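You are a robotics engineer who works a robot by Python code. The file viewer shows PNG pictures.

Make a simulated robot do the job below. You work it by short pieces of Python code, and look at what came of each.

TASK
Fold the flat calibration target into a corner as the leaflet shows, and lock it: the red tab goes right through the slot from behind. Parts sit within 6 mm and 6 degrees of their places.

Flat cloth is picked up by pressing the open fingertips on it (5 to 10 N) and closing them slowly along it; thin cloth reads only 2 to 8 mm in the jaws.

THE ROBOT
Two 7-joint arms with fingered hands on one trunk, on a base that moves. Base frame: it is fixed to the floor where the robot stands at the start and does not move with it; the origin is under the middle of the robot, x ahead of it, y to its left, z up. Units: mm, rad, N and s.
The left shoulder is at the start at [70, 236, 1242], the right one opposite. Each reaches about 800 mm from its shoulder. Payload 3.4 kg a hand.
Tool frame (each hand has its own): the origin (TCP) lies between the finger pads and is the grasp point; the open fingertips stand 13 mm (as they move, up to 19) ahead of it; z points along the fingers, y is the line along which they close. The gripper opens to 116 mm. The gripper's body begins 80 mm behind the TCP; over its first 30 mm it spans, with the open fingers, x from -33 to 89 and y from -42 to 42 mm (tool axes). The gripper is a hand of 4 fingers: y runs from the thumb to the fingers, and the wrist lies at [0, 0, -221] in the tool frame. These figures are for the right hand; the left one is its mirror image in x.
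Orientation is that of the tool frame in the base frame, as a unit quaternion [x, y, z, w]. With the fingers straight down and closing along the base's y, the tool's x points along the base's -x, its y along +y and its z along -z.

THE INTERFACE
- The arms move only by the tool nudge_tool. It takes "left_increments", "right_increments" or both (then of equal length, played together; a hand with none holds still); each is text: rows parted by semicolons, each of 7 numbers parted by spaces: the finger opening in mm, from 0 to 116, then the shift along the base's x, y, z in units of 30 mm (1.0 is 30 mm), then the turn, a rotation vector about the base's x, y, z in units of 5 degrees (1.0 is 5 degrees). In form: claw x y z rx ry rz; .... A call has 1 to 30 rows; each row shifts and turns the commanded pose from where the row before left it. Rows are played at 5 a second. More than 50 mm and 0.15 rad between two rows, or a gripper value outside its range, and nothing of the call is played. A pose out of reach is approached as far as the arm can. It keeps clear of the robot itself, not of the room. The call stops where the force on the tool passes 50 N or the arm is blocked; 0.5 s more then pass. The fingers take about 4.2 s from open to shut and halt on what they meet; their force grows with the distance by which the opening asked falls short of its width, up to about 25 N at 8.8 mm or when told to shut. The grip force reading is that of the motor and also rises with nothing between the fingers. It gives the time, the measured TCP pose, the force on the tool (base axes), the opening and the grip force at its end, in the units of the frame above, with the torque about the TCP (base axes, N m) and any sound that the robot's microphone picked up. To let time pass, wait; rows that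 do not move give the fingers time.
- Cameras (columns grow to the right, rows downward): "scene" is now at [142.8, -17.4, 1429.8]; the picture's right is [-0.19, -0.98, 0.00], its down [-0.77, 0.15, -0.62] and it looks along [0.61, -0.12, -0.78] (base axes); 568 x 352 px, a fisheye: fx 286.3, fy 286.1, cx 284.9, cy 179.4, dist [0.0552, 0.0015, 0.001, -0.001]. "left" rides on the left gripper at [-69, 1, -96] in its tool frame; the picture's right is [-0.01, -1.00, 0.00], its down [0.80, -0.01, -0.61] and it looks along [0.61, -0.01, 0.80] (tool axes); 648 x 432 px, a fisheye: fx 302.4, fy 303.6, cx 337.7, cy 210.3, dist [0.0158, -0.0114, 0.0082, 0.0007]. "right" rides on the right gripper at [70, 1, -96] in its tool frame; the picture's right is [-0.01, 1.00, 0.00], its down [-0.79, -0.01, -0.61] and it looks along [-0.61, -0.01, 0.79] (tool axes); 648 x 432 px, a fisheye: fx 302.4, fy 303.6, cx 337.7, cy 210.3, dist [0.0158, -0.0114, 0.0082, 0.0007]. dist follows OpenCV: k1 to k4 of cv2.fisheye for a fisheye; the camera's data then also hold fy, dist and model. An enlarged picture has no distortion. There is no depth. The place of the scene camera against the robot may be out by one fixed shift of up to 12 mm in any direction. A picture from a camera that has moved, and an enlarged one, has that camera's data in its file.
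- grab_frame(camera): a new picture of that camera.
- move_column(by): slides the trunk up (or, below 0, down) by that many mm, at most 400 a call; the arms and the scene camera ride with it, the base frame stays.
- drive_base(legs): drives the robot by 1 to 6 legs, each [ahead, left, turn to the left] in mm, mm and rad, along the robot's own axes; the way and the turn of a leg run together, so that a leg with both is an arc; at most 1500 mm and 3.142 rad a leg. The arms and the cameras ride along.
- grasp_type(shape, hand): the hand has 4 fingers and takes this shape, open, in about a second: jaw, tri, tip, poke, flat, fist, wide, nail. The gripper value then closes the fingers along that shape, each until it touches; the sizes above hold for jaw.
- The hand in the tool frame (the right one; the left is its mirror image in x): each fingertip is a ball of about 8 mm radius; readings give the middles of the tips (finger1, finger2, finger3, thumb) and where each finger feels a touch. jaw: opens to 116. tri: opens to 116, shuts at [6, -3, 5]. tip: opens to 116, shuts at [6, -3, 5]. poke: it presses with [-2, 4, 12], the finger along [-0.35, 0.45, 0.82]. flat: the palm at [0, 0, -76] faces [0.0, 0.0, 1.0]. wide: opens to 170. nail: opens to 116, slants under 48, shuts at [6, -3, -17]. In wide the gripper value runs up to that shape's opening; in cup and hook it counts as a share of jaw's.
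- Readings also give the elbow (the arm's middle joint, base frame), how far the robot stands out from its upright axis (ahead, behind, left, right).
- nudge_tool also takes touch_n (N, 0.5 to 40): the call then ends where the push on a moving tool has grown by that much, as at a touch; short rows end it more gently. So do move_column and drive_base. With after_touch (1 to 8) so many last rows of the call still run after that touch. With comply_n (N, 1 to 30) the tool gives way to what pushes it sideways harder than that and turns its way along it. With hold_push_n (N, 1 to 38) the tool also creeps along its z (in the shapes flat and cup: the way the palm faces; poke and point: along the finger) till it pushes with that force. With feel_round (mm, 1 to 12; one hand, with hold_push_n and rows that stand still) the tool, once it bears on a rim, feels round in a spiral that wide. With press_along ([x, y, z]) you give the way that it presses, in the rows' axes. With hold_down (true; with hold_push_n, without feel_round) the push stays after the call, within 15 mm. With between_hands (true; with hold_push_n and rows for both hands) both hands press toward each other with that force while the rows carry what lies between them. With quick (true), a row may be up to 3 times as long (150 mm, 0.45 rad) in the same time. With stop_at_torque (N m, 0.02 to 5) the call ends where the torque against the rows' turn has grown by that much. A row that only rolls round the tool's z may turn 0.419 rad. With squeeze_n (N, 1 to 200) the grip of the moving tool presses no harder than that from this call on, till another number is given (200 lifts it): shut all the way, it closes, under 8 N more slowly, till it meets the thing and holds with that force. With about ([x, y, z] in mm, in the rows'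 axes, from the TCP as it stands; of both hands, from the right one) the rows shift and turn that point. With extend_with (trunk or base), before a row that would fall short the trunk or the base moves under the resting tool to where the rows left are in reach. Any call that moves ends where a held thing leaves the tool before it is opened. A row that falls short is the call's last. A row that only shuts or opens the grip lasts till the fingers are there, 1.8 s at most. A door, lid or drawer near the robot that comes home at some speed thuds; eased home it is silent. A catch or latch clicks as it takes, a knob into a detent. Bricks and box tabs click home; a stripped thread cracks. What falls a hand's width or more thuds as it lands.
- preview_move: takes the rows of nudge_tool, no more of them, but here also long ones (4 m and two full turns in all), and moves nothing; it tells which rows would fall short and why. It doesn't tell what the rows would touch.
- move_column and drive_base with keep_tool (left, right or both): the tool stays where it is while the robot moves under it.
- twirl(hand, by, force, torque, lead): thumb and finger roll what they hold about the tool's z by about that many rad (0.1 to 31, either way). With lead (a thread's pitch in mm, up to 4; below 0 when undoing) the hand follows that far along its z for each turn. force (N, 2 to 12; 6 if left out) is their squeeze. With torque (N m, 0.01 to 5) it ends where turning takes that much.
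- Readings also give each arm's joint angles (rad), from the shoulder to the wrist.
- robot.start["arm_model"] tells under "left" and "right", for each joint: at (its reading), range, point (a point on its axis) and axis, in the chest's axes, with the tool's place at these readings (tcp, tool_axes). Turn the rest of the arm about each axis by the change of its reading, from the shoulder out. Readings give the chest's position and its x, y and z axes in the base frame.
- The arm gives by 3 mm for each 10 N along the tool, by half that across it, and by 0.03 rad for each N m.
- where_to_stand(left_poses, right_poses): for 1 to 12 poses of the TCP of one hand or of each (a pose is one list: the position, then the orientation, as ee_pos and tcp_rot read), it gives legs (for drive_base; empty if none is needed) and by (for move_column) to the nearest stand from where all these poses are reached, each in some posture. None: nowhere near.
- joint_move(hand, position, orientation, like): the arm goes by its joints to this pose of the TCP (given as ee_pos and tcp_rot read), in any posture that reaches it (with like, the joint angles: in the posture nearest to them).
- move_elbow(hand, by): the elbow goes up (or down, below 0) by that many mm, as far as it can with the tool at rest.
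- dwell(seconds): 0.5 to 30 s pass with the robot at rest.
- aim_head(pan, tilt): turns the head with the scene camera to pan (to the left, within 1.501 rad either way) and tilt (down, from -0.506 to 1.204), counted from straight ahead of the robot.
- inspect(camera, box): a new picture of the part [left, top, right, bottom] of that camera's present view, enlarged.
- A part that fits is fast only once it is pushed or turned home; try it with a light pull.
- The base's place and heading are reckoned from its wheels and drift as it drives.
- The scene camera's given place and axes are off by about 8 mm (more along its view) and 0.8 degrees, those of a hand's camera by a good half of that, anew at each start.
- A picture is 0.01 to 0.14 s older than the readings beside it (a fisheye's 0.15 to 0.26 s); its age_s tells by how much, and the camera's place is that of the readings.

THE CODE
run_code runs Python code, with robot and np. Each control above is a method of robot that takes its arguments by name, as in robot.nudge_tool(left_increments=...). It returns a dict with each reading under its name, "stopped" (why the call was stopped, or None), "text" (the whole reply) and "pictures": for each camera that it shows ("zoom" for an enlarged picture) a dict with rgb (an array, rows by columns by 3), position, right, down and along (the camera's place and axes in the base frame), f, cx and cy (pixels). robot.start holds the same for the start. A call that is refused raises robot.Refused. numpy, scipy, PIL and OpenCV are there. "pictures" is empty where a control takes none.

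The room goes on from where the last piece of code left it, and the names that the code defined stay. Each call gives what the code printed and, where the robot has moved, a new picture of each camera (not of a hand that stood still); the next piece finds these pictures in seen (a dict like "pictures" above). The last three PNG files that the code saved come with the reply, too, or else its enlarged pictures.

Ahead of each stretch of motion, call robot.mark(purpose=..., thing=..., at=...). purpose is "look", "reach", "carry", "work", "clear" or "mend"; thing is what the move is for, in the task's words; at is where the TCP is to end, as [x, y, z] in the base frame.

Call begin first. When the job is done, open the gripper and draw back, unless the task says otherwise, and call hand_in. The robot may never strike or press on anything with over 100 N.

Request:
begin()

```text
The code runs in /workdir/runs/start0.
t: 0.0
left_ee_pos: [542.2, 152.7, 1080.1]
left_tcp_rot: [0.0, 1.0, 0.001, -0.001]
left_force: [0.4, -0.1, 0.3]
left_torque: [0.0, -0.03, 0.0]
left_grip_width: 115.9
left_grip_force: 0.0
left_shape: jaw
left_fingertips: [[-19.7, 66.2, 5.0], [18.4, 66.5, 5.2], [19.0, -65.8, 4.5], [-19.1, -66.4, 5.4]]
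left_joint angles: [1.454, 0.527, -1.204, 1.4, -1.73, 1.854, -0.74]
left_elbow: [319.7, 348.8, 1223.5]
right_ee_pos: [408.3, -210.9, 1131.1]
right_tcp_rot: [0.0, 1.0, 0.001, -0.001]
right_force: [-0.5, -0.1, 0.7]
right_torque: [-0.02, 0.02, -0.03]
right_grip_width: 115.7
right_grip_force: 0.1
right_shape: jaw
right_fingertips: [[19.6, 65.5, 5.0], [-18.9, 65.9, 5.8], [-18.8, -66.4, 4.6], [18.9, -65.5, 5.5]]
right_joint angles: [1.379, 0.925, -0.981, 2.03, -1.482, 2.011, 2.658]
right_elbow: [253.4, -440.2, 1223.1]
trunk travel left (down, up): [-748.0, 192.0]
robot x, y, heading: [1.2, 1.6, 0.001]
stands out: [637.0, 263.0, 425.0, 515.0]
chest position: [4.1, -1.2, 1241.3]
chest axes: [[1.0, 0.0, -0.0031], [0.0, 1.0, 0.0004], [0.0031, -0.0004, 1.0]]
head pan, tilt: [-0.188, 0.894]
at 0 s; pictures: scene, right, left
```

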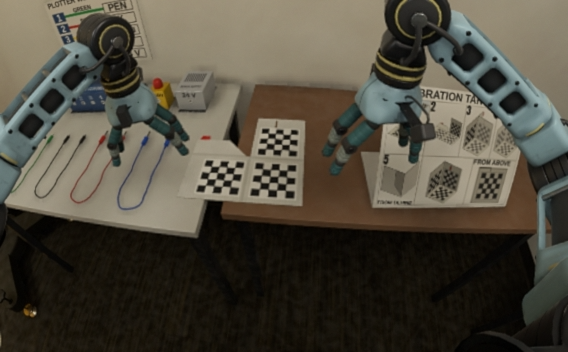

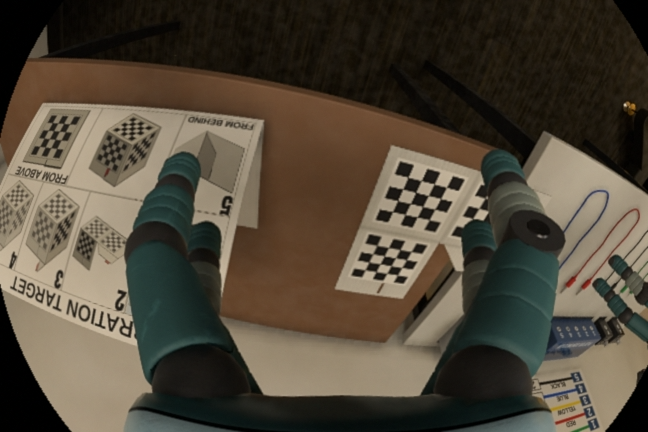

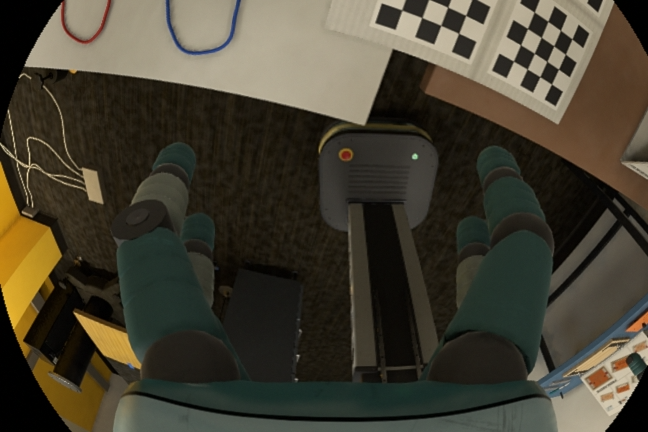

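```python
from PIL import Image
import cv2
def save(p,name): Image.fromarray(p['rgb']).save(name)
r=robot.inspect(camera='scene',box=[365,80,530,220]); save(r['pictures']['zoom'],'a.png'); print(r['text'])
r=robot.inspect(camera='scene',box=[170,100,320,220]); save(r['pictures']['zoom'],'b.png')
r=robot.inspect(camera='right',box=[0,80,280,350]); save(r['pictures']['zoom'],'c.png')
print(robot.start.keys())
for k,v in robot.start['pictures'].items(): print(k,{a:b for a,b in v.items() if a!='rgb'})
print(robot.start['arm_model'])
```

```text
2.35 times; it has an f, cx and cy of its own
dict_keys(['stopped', 'text', 't', 'left_ee_pos', 'left_tcp_rot', 'left_force', 'left_torque', 'left_grip_width', 'left_grip_force', 'left_shape', 'left_fingertips', 'left_joint angles', 'left_elbow', 'right_ee_pos', 'right_tcp_rot', 'right_force', 'right_torque', 'right_grip_width', 'right_grip_force', 'right_shape', 'right_fingertips', 'right_joint angles', 'right_elbow', 'trunk travel left (down, up)', 'robot x, y, heading', 'stands out', 'chest position', 'chest axes', 'head pan, tilt', 'pictures', 'arm_model'])
scene {'position': array([ 142.8,  -17.4, 1429.8]), 'right': array([-1.876e-01, -9.822e-01,  2.000e-04]), 'down': array([-0.7673,  0.1464, -0.6244]), 'along': array([ 0.6132, -0.1173, -0.7811]), 'f': 286.3, 'cx': 284.9, 'cy': 179.4, 'fy': 286.1, 'dist': array([ 0.0552,  0.0015,  0.001 , -0.001 ]), 'model': 'fisheye', 'age_s': 0.235}
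right {'position': array([ 339.1, -210.4, 1228.3]), 'right': array([ 0.008,  1.   , -0.   ]), 'down': array([ 0.7954, -0.0064,  0.606 ]), 'along': array([ 0.606 , -0.0049, -0.7955]), 'f': 302.4, 'cx': 337.7, 'cy': 210.3, 'fy': 303.6, 'dist': array([ 0.0158, -0.0114,  0.0082,  0.0007]), 'model': 'fisheye', 'age_s': 0.168}
left {'position': array([ 610.9,  153. , 1177.7]), 'right': array([ 0.0091, -1.    , -0.0011]), 'down': array([-0.7933, -0.0079,  0.6088]), 'along': array([-0.6087, -0.0047, -0.7934]), 'f': 302.4, 'cx': 337.7, 'cy': 210.3, 'fy': 303.6, 'dist': array([ 0.0158, -0.0114,  0.0082,  0.0007]), 'model': 'fisheye', 'age_s': 0.203}
{'left': {'at': [1.45438, 0.52657, -1.20428, 1.3994, -1.7298, 1.85302, -0.73967], 'range': [[-1.15192, 2.96706], [-0.40143, 2.56563], [-2.56563, 2.56563], [0.03491, 2.51327], [-2.86234, 2.86234], [-2.00713, 2.00713], [-3.00197, 3.00197]], 'point': [[66.2, 169.6, 0.2], [66.2, 236.5, 0.2], [136.7, 277.8, -7.8], [315.6, 350.9, -17.9], [400.2, 300.1, 5.2], [533.5, 153.7, 63.4], [533.8, 153.7, 8.4]], 'axis': [[0.0, -1.0, 0.0004], [0.1131, 0.0004, 0.9936], [-0.859, -0.5026, 0.098], [0.0733, -0.3101, -0.9479], [-0.6459, 0.7094, -0.282], [0.7387, 0.674, 0.0037], [-0.0052, 0.0003, 1.0]], 'slides': [False, False, False, False, False, False, False], 'tcp': [534.6, 153.6, -158.0], 'tool_axes': [[-1.0, -0.0001, -0.0052], [-0.0001, 1.0, -0.0003], [0.0052, -0.0003, -1.0]]}, 'right': {'at': [1.37811, 0.92537, -0.98157, 2.02929, -1.48248, 2.01044, 2.65901], 'range': [[-1.15192, 2.96706], [-0.40143, 2.56563], [-2.56563, 2.56563], [0.03491, 2.51327], [-2.86234, 2.86234], [-2.00713, 2.00713], [-3.00197, 3.00197]], 'point': [[66.2, -168.7, 0.4], [66.2, -235.6, 0.4], [114.7, -301.2, -8.9], [249.5, -439.8, -18.5], [314.8, -376.1, 25.4], [400.9, -210.5, 113.6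], [401.2, -210.6, 58.6]], 'axis': [[0.0, -1.0, 0.0004], [-0.1885, -0.0004, -0.9821], [0.5908, -0.7989, -0.1131], [-0.2793, -0.334, 0.9002], [0.4173, 0.8021, 0.4271], [-0.886, 0.4636, -0.0049], [0.0052, -0.0008, -1.0]], 'slides': [False, False, False, False, False, False, False], 'tcp': [402.1, -210.7, -107.9], 'tool_axes': [[-1.0, -0.0005, -0.0052], [-0.0005, 1.0, -0.0008], [0.0052, -0.0008, -1.0]]}}
at 0 s; pictures: a.png, b.png, c.png
```

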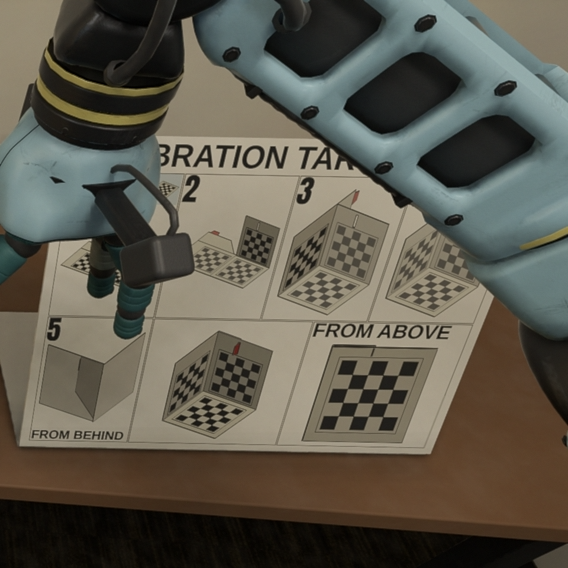

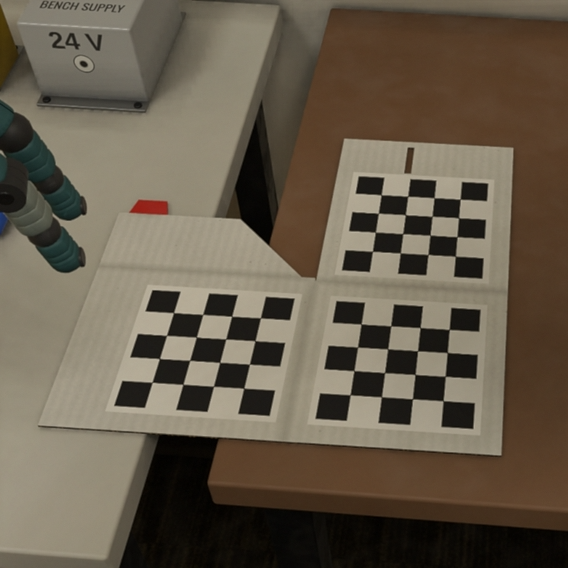

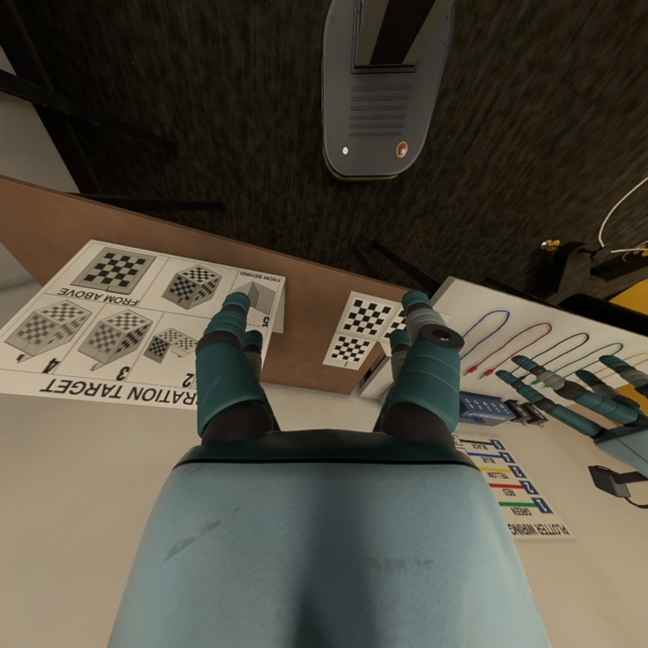

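```python
def zoom(cam,box,name=None,rot=False):
    r=robot.inspect(camera=cam,box=box); p=r['pictures']['zoom']
    if name:
        im=Image.fromarray(p['rgb'])
        if rot: im=im.rotate(180)
        im.save(name)
    return p
p=zoom('right',[15,170,135,290],'a.png',True)
p=zoom('right',[20,95,170,200],'b.png',True)
p=zoom('scene',[455,100,525,160],'c.png')
```

```text
at 0 s; pictures: a.png, b.png, c.png
```

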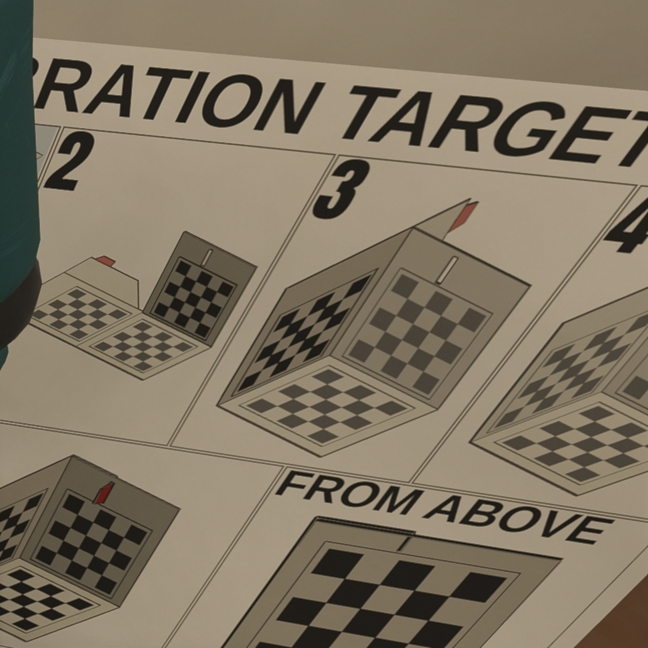

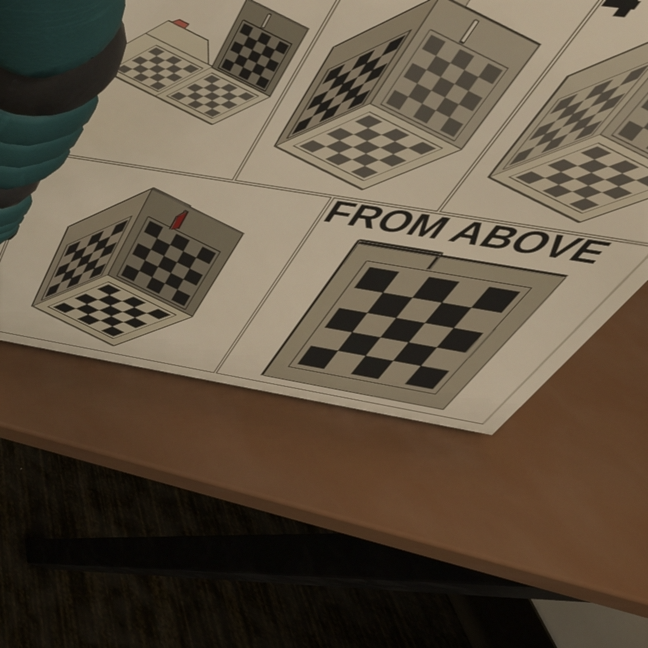

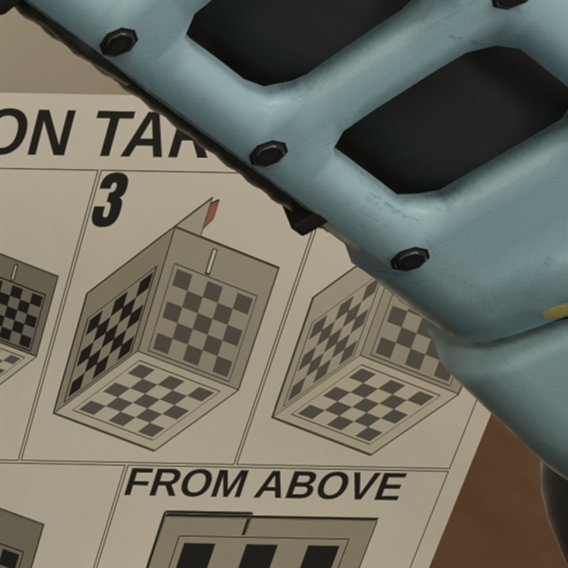

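```python
p=zoom('scene',[375,155,425,205],'a.png')
p=zoom('scene',[420,155,470,205],'b.png')
p=zoom('scene',[465,157,515,207],'c.png')
```

```text
at 0 s; pictures: a.png, b.png, c.png
```

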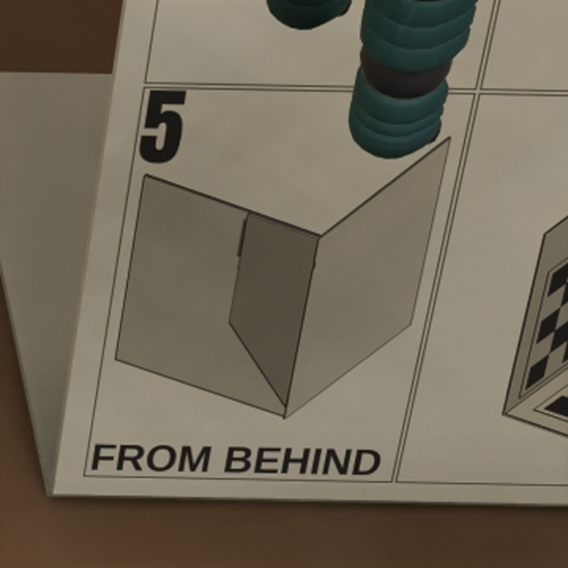

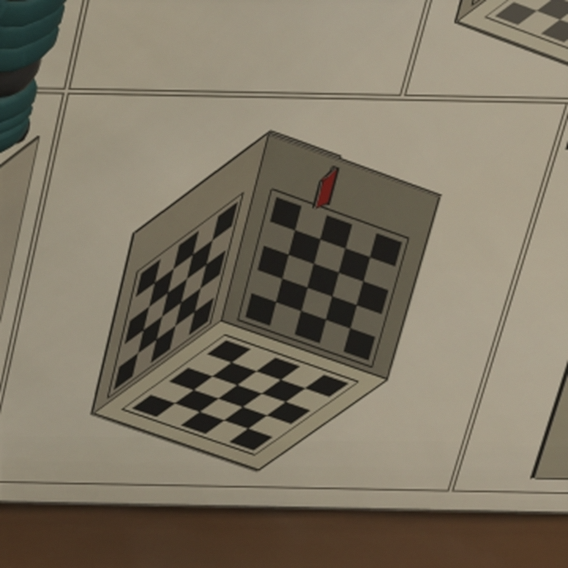

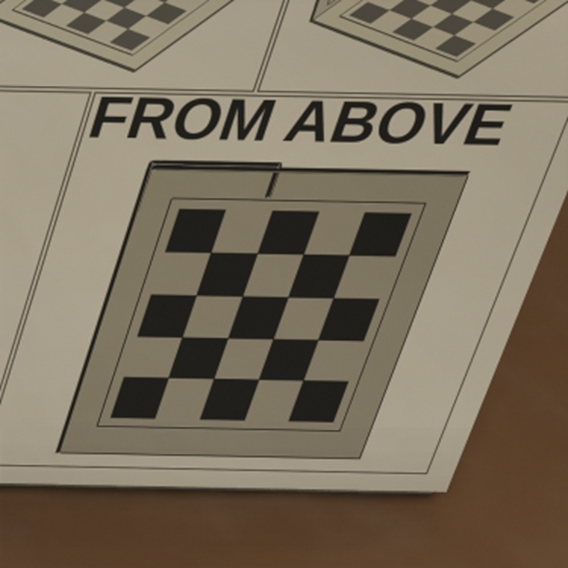

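```python
p=zoom('right',[0,190,70,270],'a.png',True)
p=zoom('scene',[385,100,465,160],'b.png')
p=zoom('scene',[185,122,255,172],'c.png')
```

```text
at 0 s; pictures: a.png, b.png, c.png
```

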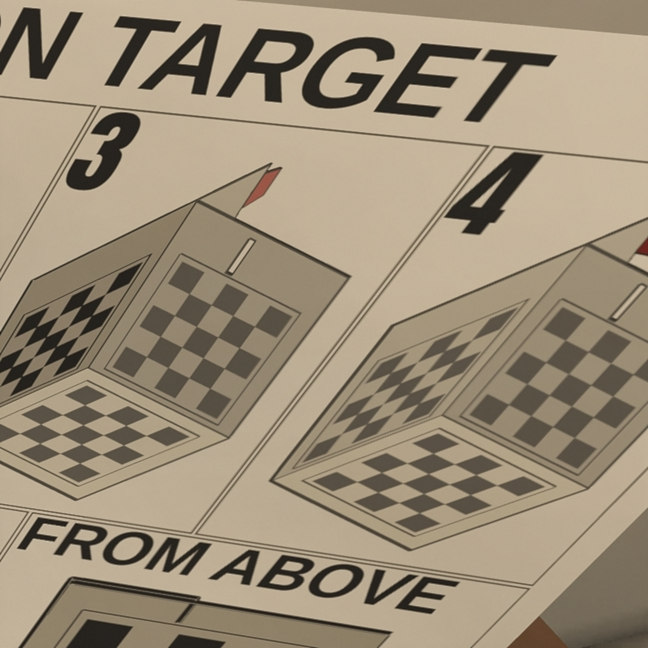

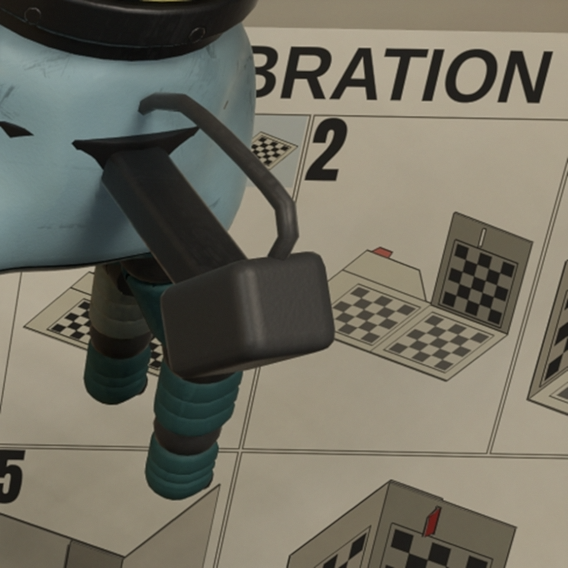

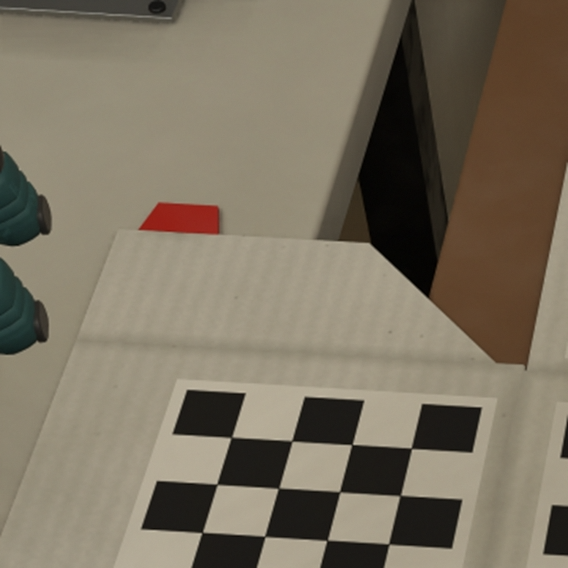

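```python
def ray(p,u,v):
    x=(u-p['cx'])/p['f']; y=(v-p['cy'])/p.get('fy',p['f'])
    if p.get('model')=='fisheye':
        q=cv2.fisheye.undistortPoints(np.array([[[x,y]]],float),np.eye(3),np.array(p['dist'],float))[0,0]; x,y=q
    d=p['right']*x+p['down']*y+p['along']
    return np.array(p['position'],float),d/np.linalg.norm(d)
def onz(p,u,v,z):
    o,d=ray(p,u,v); return o+d*(z-o[2])/d[2]
def tri(*rs):
    A=np.zeros((3,3));b=np.zeros(3)
    for o,d in rs:
        M=np.eye(3)-np.outer(d,d);A+=M;b+=M@o
    X=np.linalg.solve(A,b)
    return X,[np.linalg.norm(np.cross(X-o,d)) for o,d in rs]
def proj(p,X):
    X=np.atleast_2d(X)-p['position']
    c=np.stack([X@p['right'],X@p['down'],X@p['along']],1)
    if p.get('model')=='fisheye':
        r=np.hypot(c[:,0],c[:,1]);th=np.arctan2(r,c[:,2]);k=p['dist']
        td=th*(1+k[0]*th**2+k[1]*th**4+k[2]*th**6+k[3]*th**8)
        x=c[:,0]/r*td;y=c[:,1]/r*td
    else: x=c[:,0]/c[:,2];y=c[:,1]/c[:,2]
    return np.stack([x*p['f']+p['cx'],y*p.get('fy',p['f'])+p['cy']],1)
np.set_printoptions(precision=2,suppress=True,linewidth=160)
ZS=zoom('scene',[174,105,314,215],'a.png')
ZR=zoom('right',[330,135,500,305],'b.png')
ZL=zoom('left',[380,0,620,130],'c.png')
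for p in (ZS,ZR,ZL): print({a:b for a,b in p.items() if a!='rgb'})
```

```text
{'position': array([ 142.8,  -17.4, 1429.8]), 'right': array([-0.19, -0.98,  0.  ]), 'down': array([-0.77,  0.15, -0.62]), 'along': array([ 0.61, -0.12, -0.78]), 'f': 1099.8, 'cx': 453.3, 'cy': 364.4, 'age_s': 0.235}
{'position': array([ 339.1, -210.4, 1228.3]), 'right': array([ 0.01,  1.  , -0.  ]), 'down': array([ 0.8 , -0.01,  0.61]), 'along': array([ 0.61, -0.  , -0.8 ]), 'f': 1011.4, 'cx': 26.5, 'cy': 285.0, 'age_s': 0.168}
{'position': array([ 610.9,  153. , 1177.7]), 'right': array([ 0.01, -1.  , -0.  ]), 'down': array([-0.79, -0.01,  0.61]), 'along': array([-0.61, -0.  , -0.79]), 'f': 323.9, 'cx': -46.7, 'cy': 694.4, 'age_s': 0.203}
at 0 s; pictures: a.png, b.png, c.png
```

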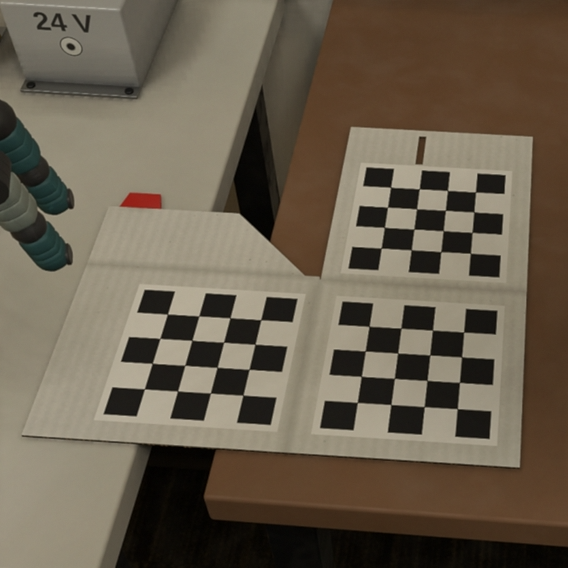

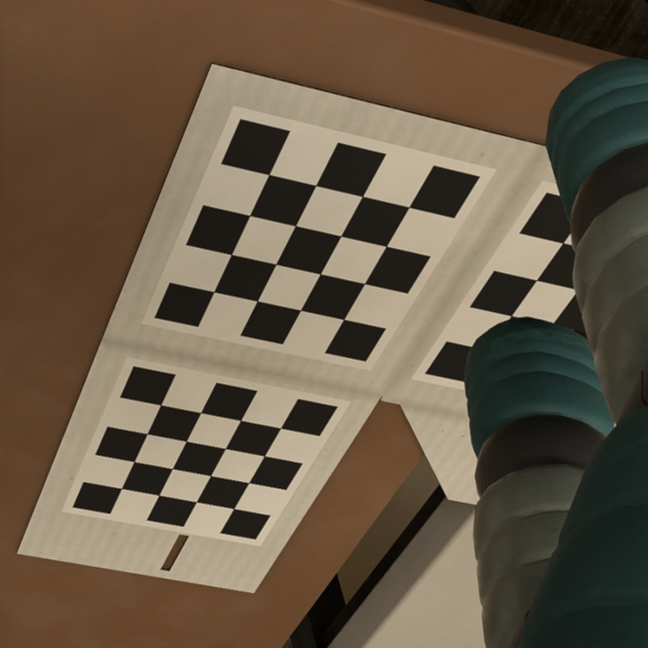

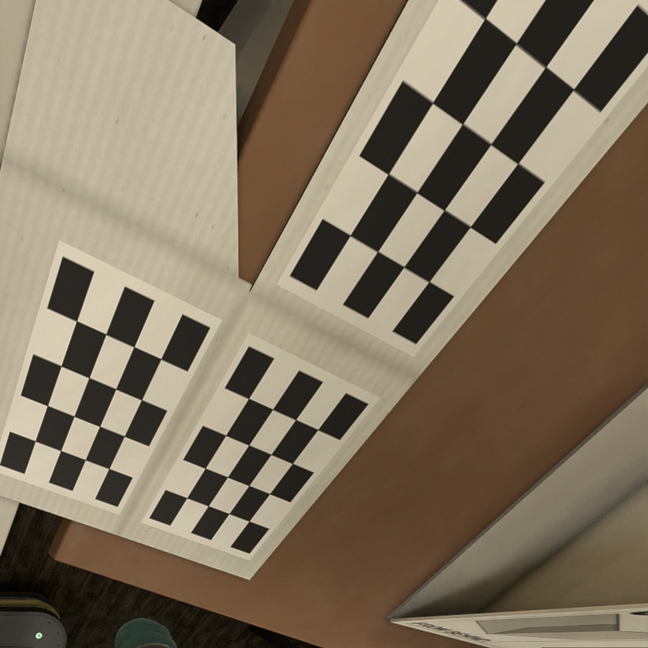

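```python
pts={'floor_nr':((520,466),(212,64),(250,579)),
'notch':((321,277),(381,400),(250,290)),
'fchk_nr':((490,438),(241,119),(250,553)),
'fchk_nl':((320,428),(479,176),(149,519)),
'fchk_fl':((344,302),(367,361),(251,347)),
'fchk_fr':((497,310),(154,317),(368,404)),
'bchk_nl':((348,268),(337,407),(290,276)),
'bchk_nr':((499,277),(133,365),(416,344)),
}
for k,(a,b,c) in pts.items():
    print(k,tri(ray(ZS,*a),ray(ZR,*b),ray(ZL,*c)), tri(ray(ZR,*b),ray(ZL,*c))[0])
```

```text
floor_nr (array([ 510.41, -135.13,  855.69]), [np.float64(6.531081895588708), np.float64(4.091691609771353), np.float64(3.067234044877244)]) [ 511.2  -138.05  857.97]
notch (array([691.58, -31.57, 858.01]), [np.float64(6.453130542839355), np.float64(4.6992815278319835), np.float64(2.489013980462105)]) [692.21 -34.82 859.33]
fchk_nr (array([ 534.39, -120.97,  856.39]), [np.float64(6.5438402613674755), np.float64(4.089479187797509), np.float64(3.04761719602545)]) [ 535.2  -123.89  858.65]
fchk_nl (array([561.93, -16.11, 856.55]), [np.float64(6.80342839808949), np.float64(4.439203214517759), np.float64(3.264588101026712)]) [562.7  -19.51 858.82]
fchk_fl (array([665.37, -44.67, 858.7 ]), [np.float64(6.952686467209862), np.float64(3.8232035978748597), np.float64(3.466114425433081)]) [666.18 -47.87 860.7 ]
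fchk_fr (array([ 638.27, -148.76,  857.33]), [np.float64(6.819758464235704), np.float64(4.624697689715053), np.float64(2.6394018785408244)]) [ 638.95 -152.34  858.51]
bchk_nl (array([696.83, -52.4 , 858.13]), [np.float64(7.21324632941982), np.float64(4.687084572323687), np.float64(3.038869259318231)]) [697.57 -56.17 859.27]
bchk_nr (array([ 668.45, -156.91,  857.62]), [np.float64(6.939542961581773), np.float64(4.5964829900715864), np.float64(2.7179016804003293)]) [ 669.25 -160.66  858.59]
at 0 s; pictures: none, as the robot has not moved
```

```python
from PIL import ImageDraw
def topdown(p,z,x0,x1,y0,y1,s,grid=50):
    xs=np.arange(x1,x0,-1/s);ys=np.arange(y1,y0,-1/s)
    Y,X=np.meshgrid(ys,xs)
    P=np.stack([X.ravel(),Y.ravel(),np.full(X.size,z)],1)
    uv=proj(p,P).astype(np.float32)
    im=cv2.remap(p['rgb'],uv[:,0].reshape(X.shape),uv[:,1].reshape(X.shape),cv2.INTER_CUBIC)
    im=Image.fromarray(im);d=ImageDraw.Draw(im)
    if grid:
        for x in range(int(np.ceil(x0/grid))*grid,int(x1),grid):
            d.line([(0,(x1-x)*s),(im.width,(x1-x)*s)],fill=(0,255,255));d.text((2,(x1-x)*s),str(x),fill=(255,255,0))
        for y in range(int(np.ceil(y0/grid))*grid,int(y1),grid):
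            d.line([((y1-y)*s,0),((y1-y)*s,im.height)],fill=(0,255,255));d.text(((y1-y)*s+2,2),str(y),fill=(255,255,0))
    return im
ZS2=zoom('scene',[110,60,410,250])
topdown(ZS2,858,400,1050,-400,400,1.2).save('a.png')
ZL2=zoom('left',[300,0,620,130],'c.png')
topdown(ZL2,858,400,1050,-400,400,1.2).save('b.png')
for n,(u,v) in dict(nr=(520,466),nl=(22,436),fl=(108,207),fm=(240,213),fc=(305,275),notch=(321,277),bl=(351,127),br=(533,137),t0=(121,207),t1=(131,193),t2=(161,194),t3=(161,209),s0=(420,137),s1=(426,137),s2=(423,164),s3=(416,164)).items():
    print(n,onz(ZS,u,v,858))
for n,(u,v) in dict(nr=(212,64),notch=(381,400),fc=(400,404),fm=(447,499),bl=(254,593),br=(18,552),s0=(171,571),s1=(161,569),s2=(179,535),s3=(188,537)).items():
    print('R',n,onz(ZR,u,v,858.5))
```

```text
nr [ 504.75 -128.75  858.  ]
nl [585.87 175.61 858.  ]
fl [789.08 123.22 858.  ]
fm [763.97  26.23 858.  ]
fc [691.5  -14.86 858.  ]
notch [687.43 -25.83 858.  ]
bl [847.25 -68.3  858.  ]
br [ 807.8  -209.25  858.  ]
t0 [787.25 113.62 858.  ]
t1 [801.48 106.12 858.  ]
t2 [796.08  83.74 858.  ]
t3 [779.42  84.15 858.  ]
s0 [ 824.69 -120.74  858.  ]
s1 [ 823.79 -125.44  858.  ]
s2 [ 792.45 -117.58  858.  ]
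s3 [ 793.47 -112.22  858.  ]
R nr [ 511.93 -138.7   858.5 ]
R notch [694.98 -34.88 858.5 ]
R fc [697.84 -24.71 858.5 ]
R fm [770.05  16.55 858.5 ]
R bl [853.6 -78.4 858.5]
R br [ 813.87 -219.12  858.5 ]
R s0 [ 832.1  -129.72  858.5 ]
R s1 [ 830.17 -135.72  858.5 ]
R s2 [ 799.45 -127.76  858.5 ]
R s3 [ 801.25 -122.51  858.5 ]
at 0 s; pictures: a.png, c.png, b.png
```

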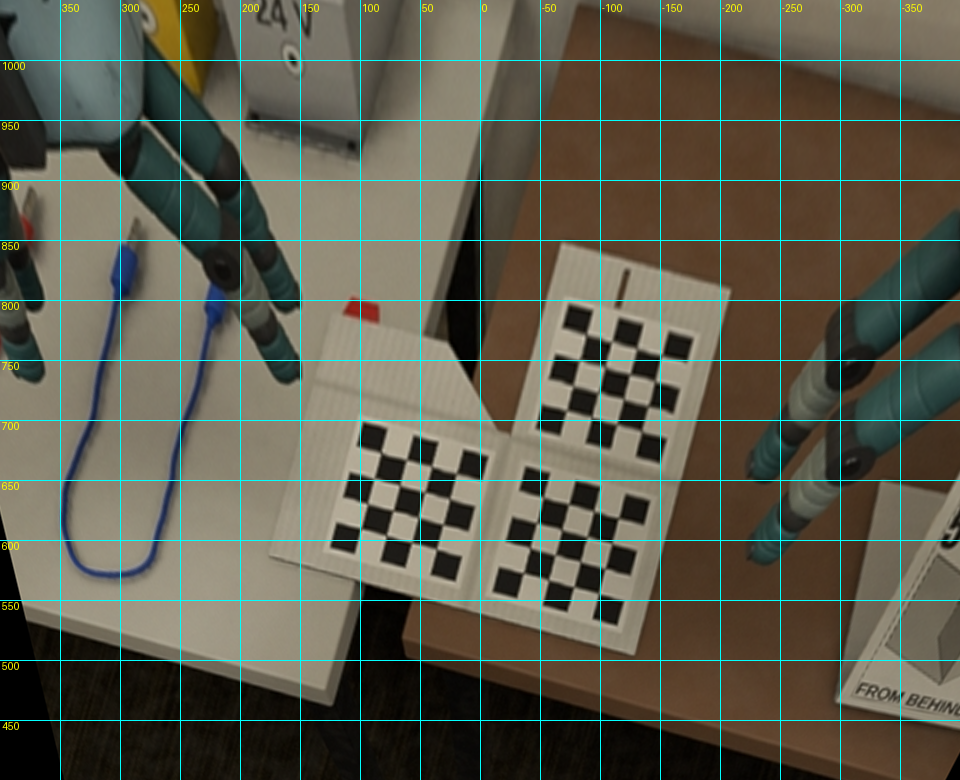

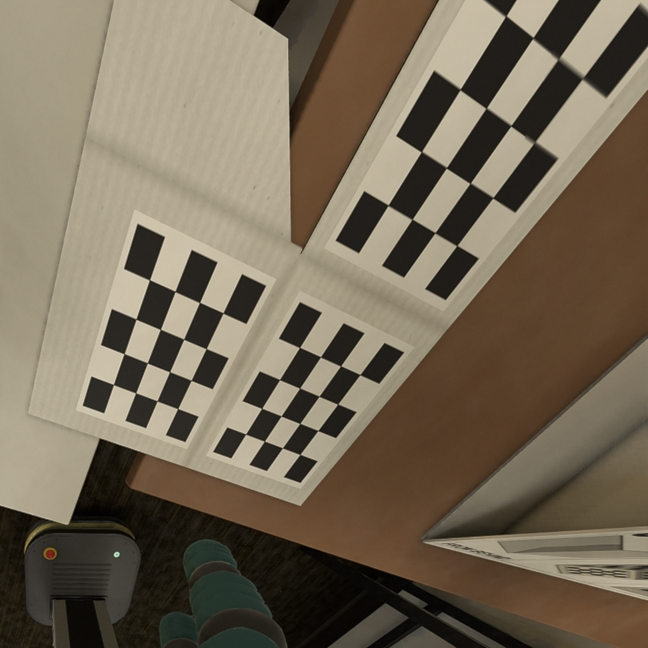

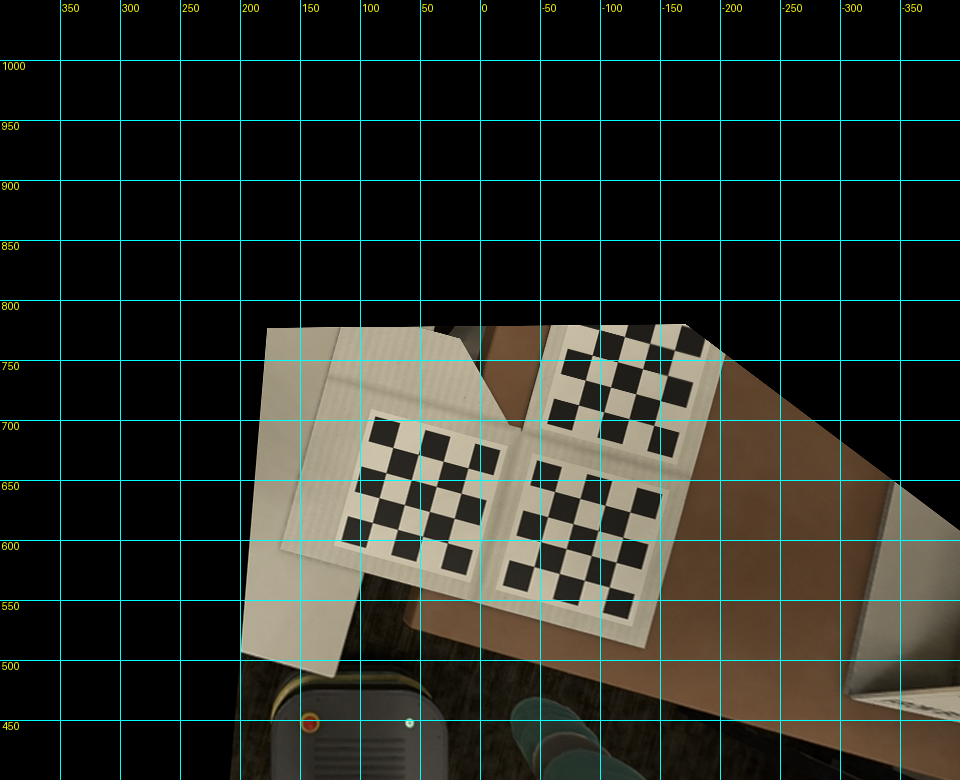

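```python
A=zoom('scene',[175,170,235,230],'a.png')
B=zoom('right',[330,235,400,305],'b.png')
C=zoom('right',[355,135,425,205],'c.png')
```

```text
at 0 s; pictures: a.png, b.png, c.png
```

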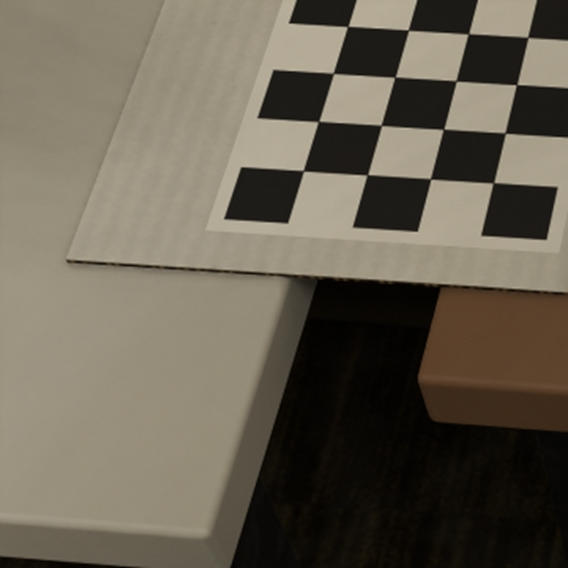

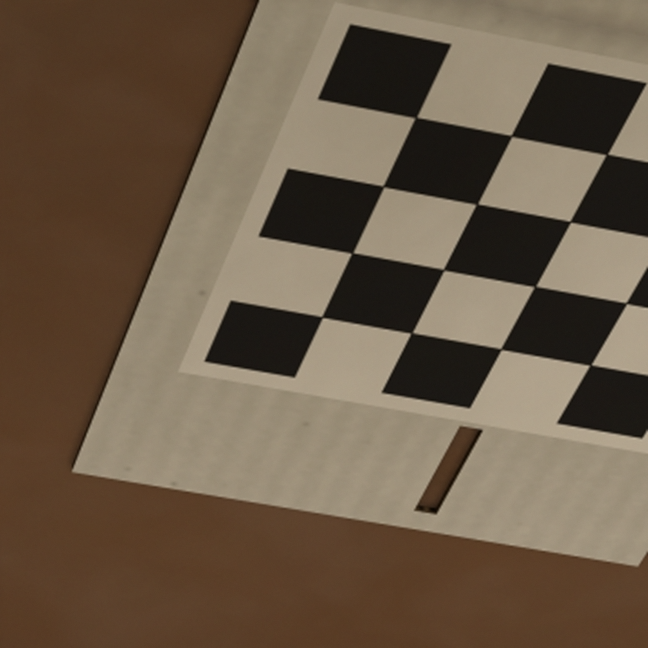

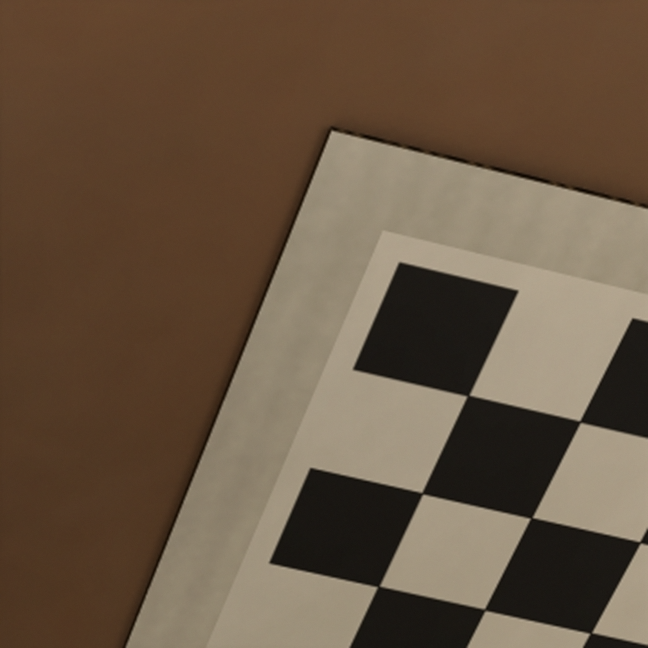

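```python
from scipy.optimize import least_squares
from scipy.spatial.transform import Rotation as Rot
def frame(yaw): 
    return np.array([np.cos(yaw),np.sin(yaw),0]),np.array([-np.sin(yaw),np.cos(yaw),0])
yaw0=np.radians(-15);O0=np.array([692.5,-35,858.5]);sq=21.7
cent={'F':(-76,-71.5),'B':(64.5,-73),'S':(-74,68)}
def grid(c,sq): return np.array([[c[0]+(i-1.5)*sq,c[1]+(j-1.5)*sq] for i in range(4) for j in range(4)])
def refine(p,uv,w=7):
    g=cv2.cvtColor(p['rgb'],cv2.COLOR_RGB2GRAY)
    c=uv.astype(np.float32).reshape(-1,1,2).copy()
    cv2.cornerSubPix(g,c,(w,w),(-1,-1),(3,60,0.01));return c[:,0].astype(float)
U0,V0=frame(yaw0)
obs=[]
ims=[]
for name,p,off,pan in (('scene',ZS,np.array([-5.5,9.5,0]),'FBS'),('right',ZR,np.array([1.5,0,0]),'FB'),('left',ZL2,np.zeros(3),'FS')):
    im=Image.fromarray(p['rgb']);d=ImageDraw.Draw(im)
    for k in pan:
        g=grid(cent[k],sq);X=O0+off+g[:,:1]*U0+g[:,1:]*V0
        uv=proj(p,X);uv2=refine(p,uv)
        print(name,k,np.abs(uv2-uv).max())
        for q in uv2:d.ellipse([q[0]-2,q[1]-2,q[0]+2,q[1]+2],outline='red')
        obs.append((name,p,k,uv2))
    im.save(name+'.png')
```

```text
scene F 2.068377543710369
scene B 1.5986430437915828
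scene S 1.8942798276289636
right F 5.143955417849554
right B 0.9408477461844598
left F 0.5518304794177311
left S 3.131504058578628
at 0 s; pictures: scene.png, right.png, left.png
```

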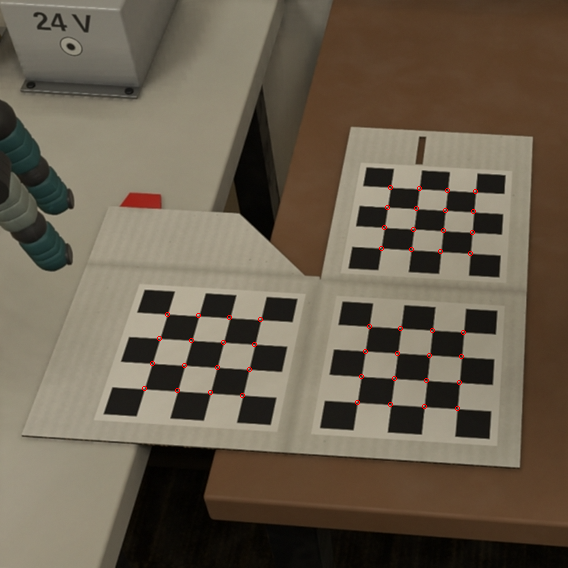

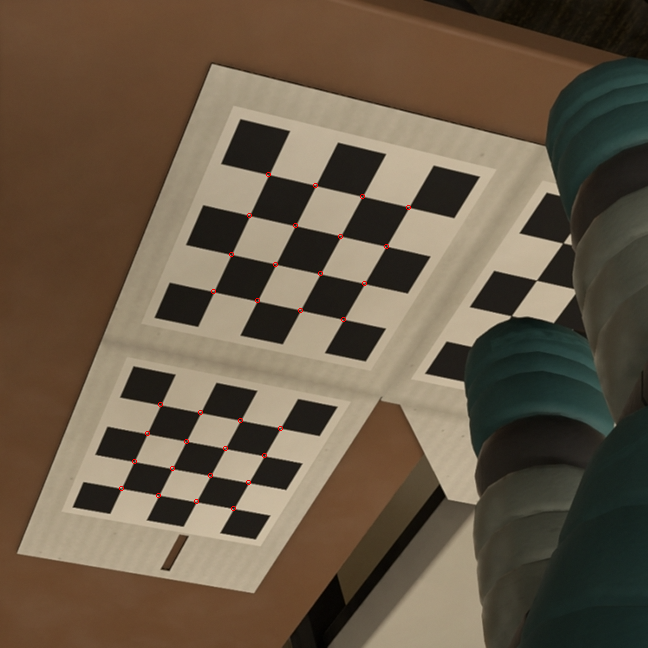

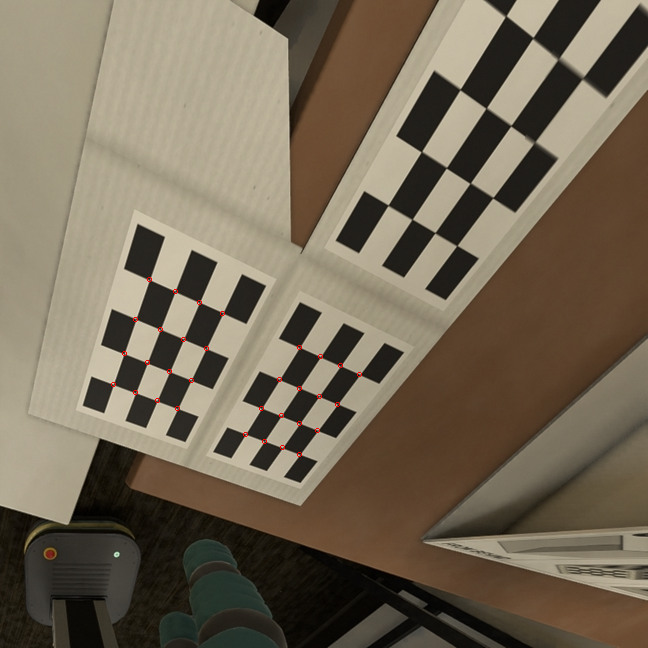

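```python
def corr(p,e):
    # e: shift (camera axes, mm), rotation (camera axes, deg)
    M=np.stack([p['right'],p['down'],p['along']],1)
    M2=M@Rot.from_rotvec(np.radians(e[3:])).as_matrix()
    q=dict(p);q['position']=np.array(p['position'])+M@e[:3];q['right'],q['down'],q['along']=M2.T
    return q
def model(x):
    O=x[0:3];U,V=frame(x[3]);s=x[4]
    out={}
    g=grid((-76,-71.5),s);out['F']=O+g[:,:1]*U+g[:,1:]*V
    g=grid(x[5:7],s);out['B']=O+g[:,:1]*(U+np.array([0,0,x[9]]))+g[:,1:]*V
    g=grid(x[7:9],s);out['S']=O+g[:,:1]*U+g[:,1:]*(V+np.array([0,0,x[10]]))
    return out
ci={'scene':11,'right':17,'left':23}
def res(x):
    m=model(x);r=[]
    for n,p,k,uv in obs:
        r.append(((proj(corr(p,x[ci[n]:ci[n]+6]),m[k])-uv)/0.25).ravel())
    r.append(x[11:17]/np.array([7,7,9,.5,.5,.5]));r.append(x[17:23]/np.array([2.5,2.5,3.5,.3,.3,.3]));r.append(x[23:29]/np.array([2.5,2.5,3.5,.3,.3,.3]))
    return np.concatenate(r)
x0=np.r_[O0,yaw0,sq,cent['B'],cent['S'],0,0,np.zeros(18)]
s=least_squares(res,x0);x=s.x;print(x[:3],np.degrees(x[3]),x[4:9],np.degrees(x[9:11]),x[11:].reshape(3,6),np.sqrt(np.mean(s.fun**2)))
E={n:x[i:i+6] for n,i in ci.items()}
O=x[:3].copy();U,V=frame(x[3]);W=np.array([0,0,1.])
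def T(X): return (np.array(X)-O)@np.stack([U,V,W],1)
def Bf(t): return O+np.stack([U,V,W],1)@np.array(t,float)
D=zoom('left',[335,40,455,140],'a.png')
D2=zoom('scene',[180,195,240,255],'b.png')
zs=corr(ZS,E['scene'])
for n,(u,v) in dict(nr=(520,466),nl=(22,436),fl=(108,207),fm=(240,213),fc=(305,275),notch=(321,277),bl=(351,127),br=(533,137),t0=(121,207),t1=(131,193),t2=(161,194),t3=(161,209),s0=(420,137),s1=(426,137),s2=(423,164),s3=(416,164)).items():
    print(n,T(onz(zs,u,v,O[2])))
```

```text
[694.31 -37.33 856.08] -14.944244021631686 [ 21.8   64.81 -71.52 -75.95  69.31] [0.03 0.14] [[ 3.28 -8.49  0.59 -0.19  0.48 -0.24]
 [ 1.26 -2.36 -1.06 -0.17 -0.29 -0.17]
 [ 0.71 -0.9  -2.25 -0.2   0.05 -0.3 ]] 0.760967204503618
nr [-149.98 -146.33    0.  ]
nl [-151.43  170.38    0.  ]
fl [ 58.93 171.45   0.  ]
fm [60.45 71.17  0.  ]
fc [ 1.22 12.74  0.  ]
notch [0.18 1.04 0.  ]
bl [166.22   0.79   0.  ]
br [ 165.83 -146.55    0.  ]
t0 [ 59.71 161.71   0.  ]
t1 [ 75.45 158.08   0.  ]
t2 [ 76.18 135.07   0.  ]
t3 [ 59.98 131.21   0.  ]
s0 [158.44 -55.97   0.  ]
s1 [158.83 -60.77   0.  ]
s2 [126.38 -61.19   0.  ]
s3 [125.93 -55.72   0.  ]
at 0 s; pictures: a.png, b.png
```

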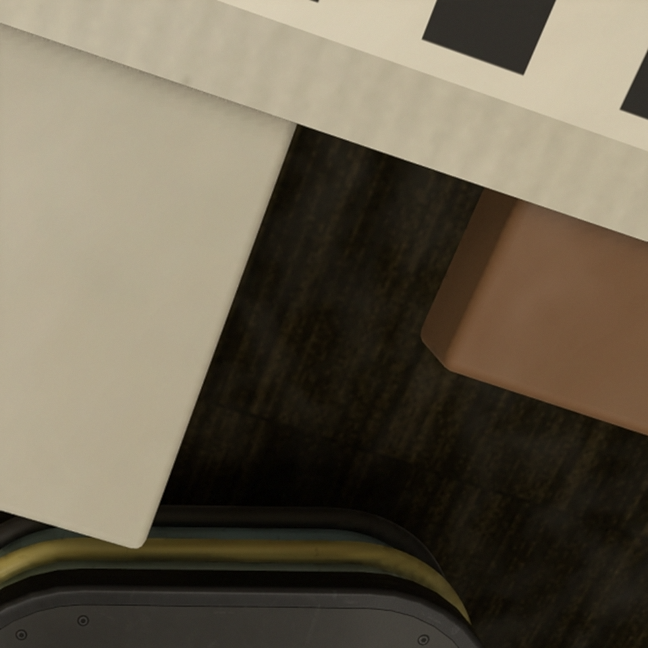

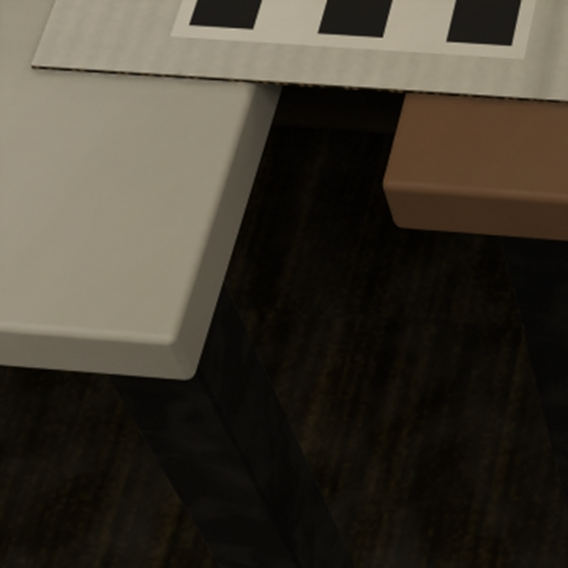

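```python
d1=corr(D,E['left']);d2=corr(D2,E['scene'])
X,e=tri(ray(d1,140,546),ray(d2,175,343));print('white',T(X),e)
X,e=tri(ray(d1,447,369),ray(d2,384,184));print('brown',T(X),e)
sc=corr(robot.start['pictures']['scene'],E['scene']);rc=corr(robot.start['pictures']['right'],E['right']);lc=corr(robot.start['pictures']['left'],E['left'])
for n,(u,v) in dict(brown_fl=(256,85),leaf_nl=(371,207),leaf_fl=(362,153),leaf_nr=(505,207),brown_nr=(535,228)).items(): print(n,T(onz(sc,u,v,854)))
for n,(u,v) in dict(white_fr=(241,84),sup_nr=(206,110),sup_nl=(178,109),blue=(137,206),blueplug=(168,143)).items(): print(n,T(onz(sc,u,v,845)))
for n,(u,v) in dict(legw=(236,303),legb=(258,290),legbr=(435,300)).items(): print(n,T(onz(sc,u,v,0)))
print('leaf top right',tri(ray(sc,400,88),ray(rc,215,365)))
p=zoom('scene',[150,180,330,340],'a.png')
p=zoom('left',[280,100,480,400],'b.png')
```

```text
white [-244.36   98.34   -5.28] [np.float64(0.06208421359758754), np.float64(0.06208421359761767)]
brown [-185.76   46.11   -2.32] [np.float64(0.01797640139357476), np.float64(0.017976401393518287)]
brown_fl [362.64  37.81  -2.08]
leaf_nl [-141.16 -317.72   -2.08]
leaf_fl [  43.38 -313.07   -2.08]
leaf_nr [-122.82 -739.31   -2.08]
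brown_nr [-193.16 -829.9    -2.08]
white_fr [381.01  98.21 -11.08]
sup_nr [216.73 190.28 -11.08]
sup_nl [221.01 295.71 -11.08]
blue [-182.38  282.02  -11.08]
blueplug [ 51.75 271.04 -11.08]
legw [-197.19  128.31 -856.08]
legb [-117.9    26.24 -856.08]
legbr [-150.72 -914.39 -856.08]
leaf top right (array([ 529.56, -303.08, 1157.02]), [np.float64(9.720298254463838), np.float64(9.720298254463454)])
at 0 s; pictures: a.png, b.png
```

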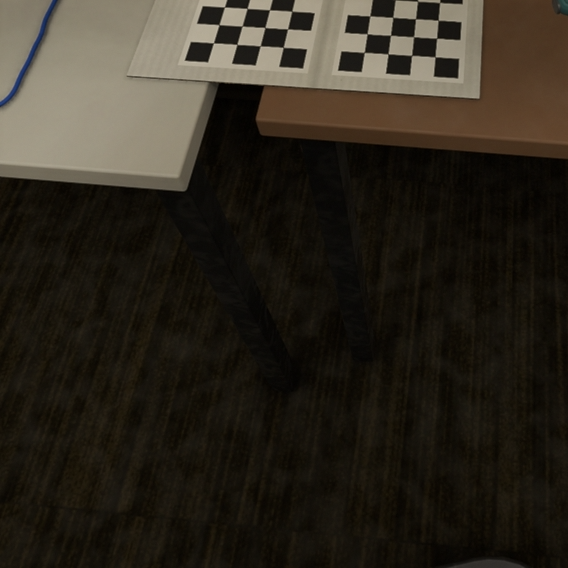

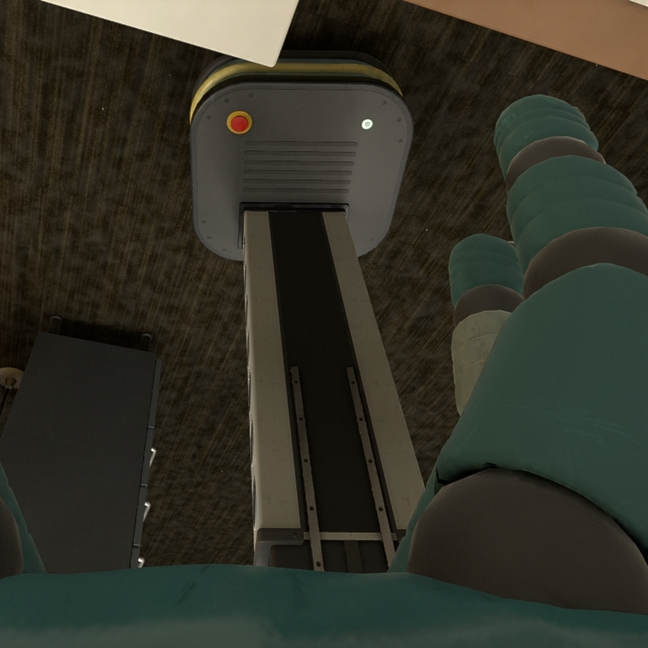

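```python
AM=robot.start['arm_model']
def fk(side,q,full=False):
    m=AM[side];Rm=np.eye(3);t=np.zeros(3);P=[]
    for i in range(7):
        a=np.array(m['axis'][i]);a=a/np.linalg.norm(a);p=np.array(m['point'][i])
        P.append(Rm@p+t)
        Ri=Rot.from_rotvec(a*(q[i]-m['at'][i])).as_matrix()
        t=t+Rm@(p-Ri@p);Rm=Rm@Ri
    pos=Rm@np.array(m['tcp'])+t;Rt=Rm@np.array(m['tool_axes']).T
    return (pos,Rt,np.array(P)) if full else (pos,Rt)
def ik(side,pos,Rt,q0,w=0.3):
    rg=np.array(AM[side]['range']);lo=rg[:,0]+.03;hi=rg[:,1]-.03
    q0=np.clip(q0,lo+1e-3,hi-1e-3)
    def f(q):
        p,Rq=fk(side,q);return np.r_[p-pos,200*Rot.from_matrix(Rq@Rt.T).as_rotvec(),w*(q-q0)]
    s=least_squares(f,q0,bounds=(lo,hi),max_nfev=60)
    return s.x,np.linalg.norm(s.fun[:6])
for side in('left','right'):
    q=np.array(AM[side]['at']);out=[]
    for e in (0.035,0.2,0.4,0.6,0.8,1.0,1.4,2.0,2.5):
        q[3]=e;P=fk(side,q,True)[2];out.append(round(np.linalg.norm(P[5]-P[1])))
    print(side,out)
p=zoom('scene',[215,270,275,320]);
im=np.clip(p['rgb'].astype(float)*4,0,255).astype(np.uint8);Image.fromarray(im).save('a.png');PL=corr(p,E['scene'])
p=zoom('right',[200,0,480,130]);im=np.clip(p['rgb'].astype(float)*2,0,255).astype(np.uint8);Image.fromarray(im).save('b.png');PB=corr(p,E['right'])
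p=zoom('left',[305,110,455,240],'c.png');PB2=corr(p,E['left'])
```

```text
left [578, 580, 577, 568, 554, 534, 479, 361, 238]
right [578, 580, 577, 568, 554, 534, 479, 361, 238]
at 0 s; pictures: a.png, b.png, c.png
```

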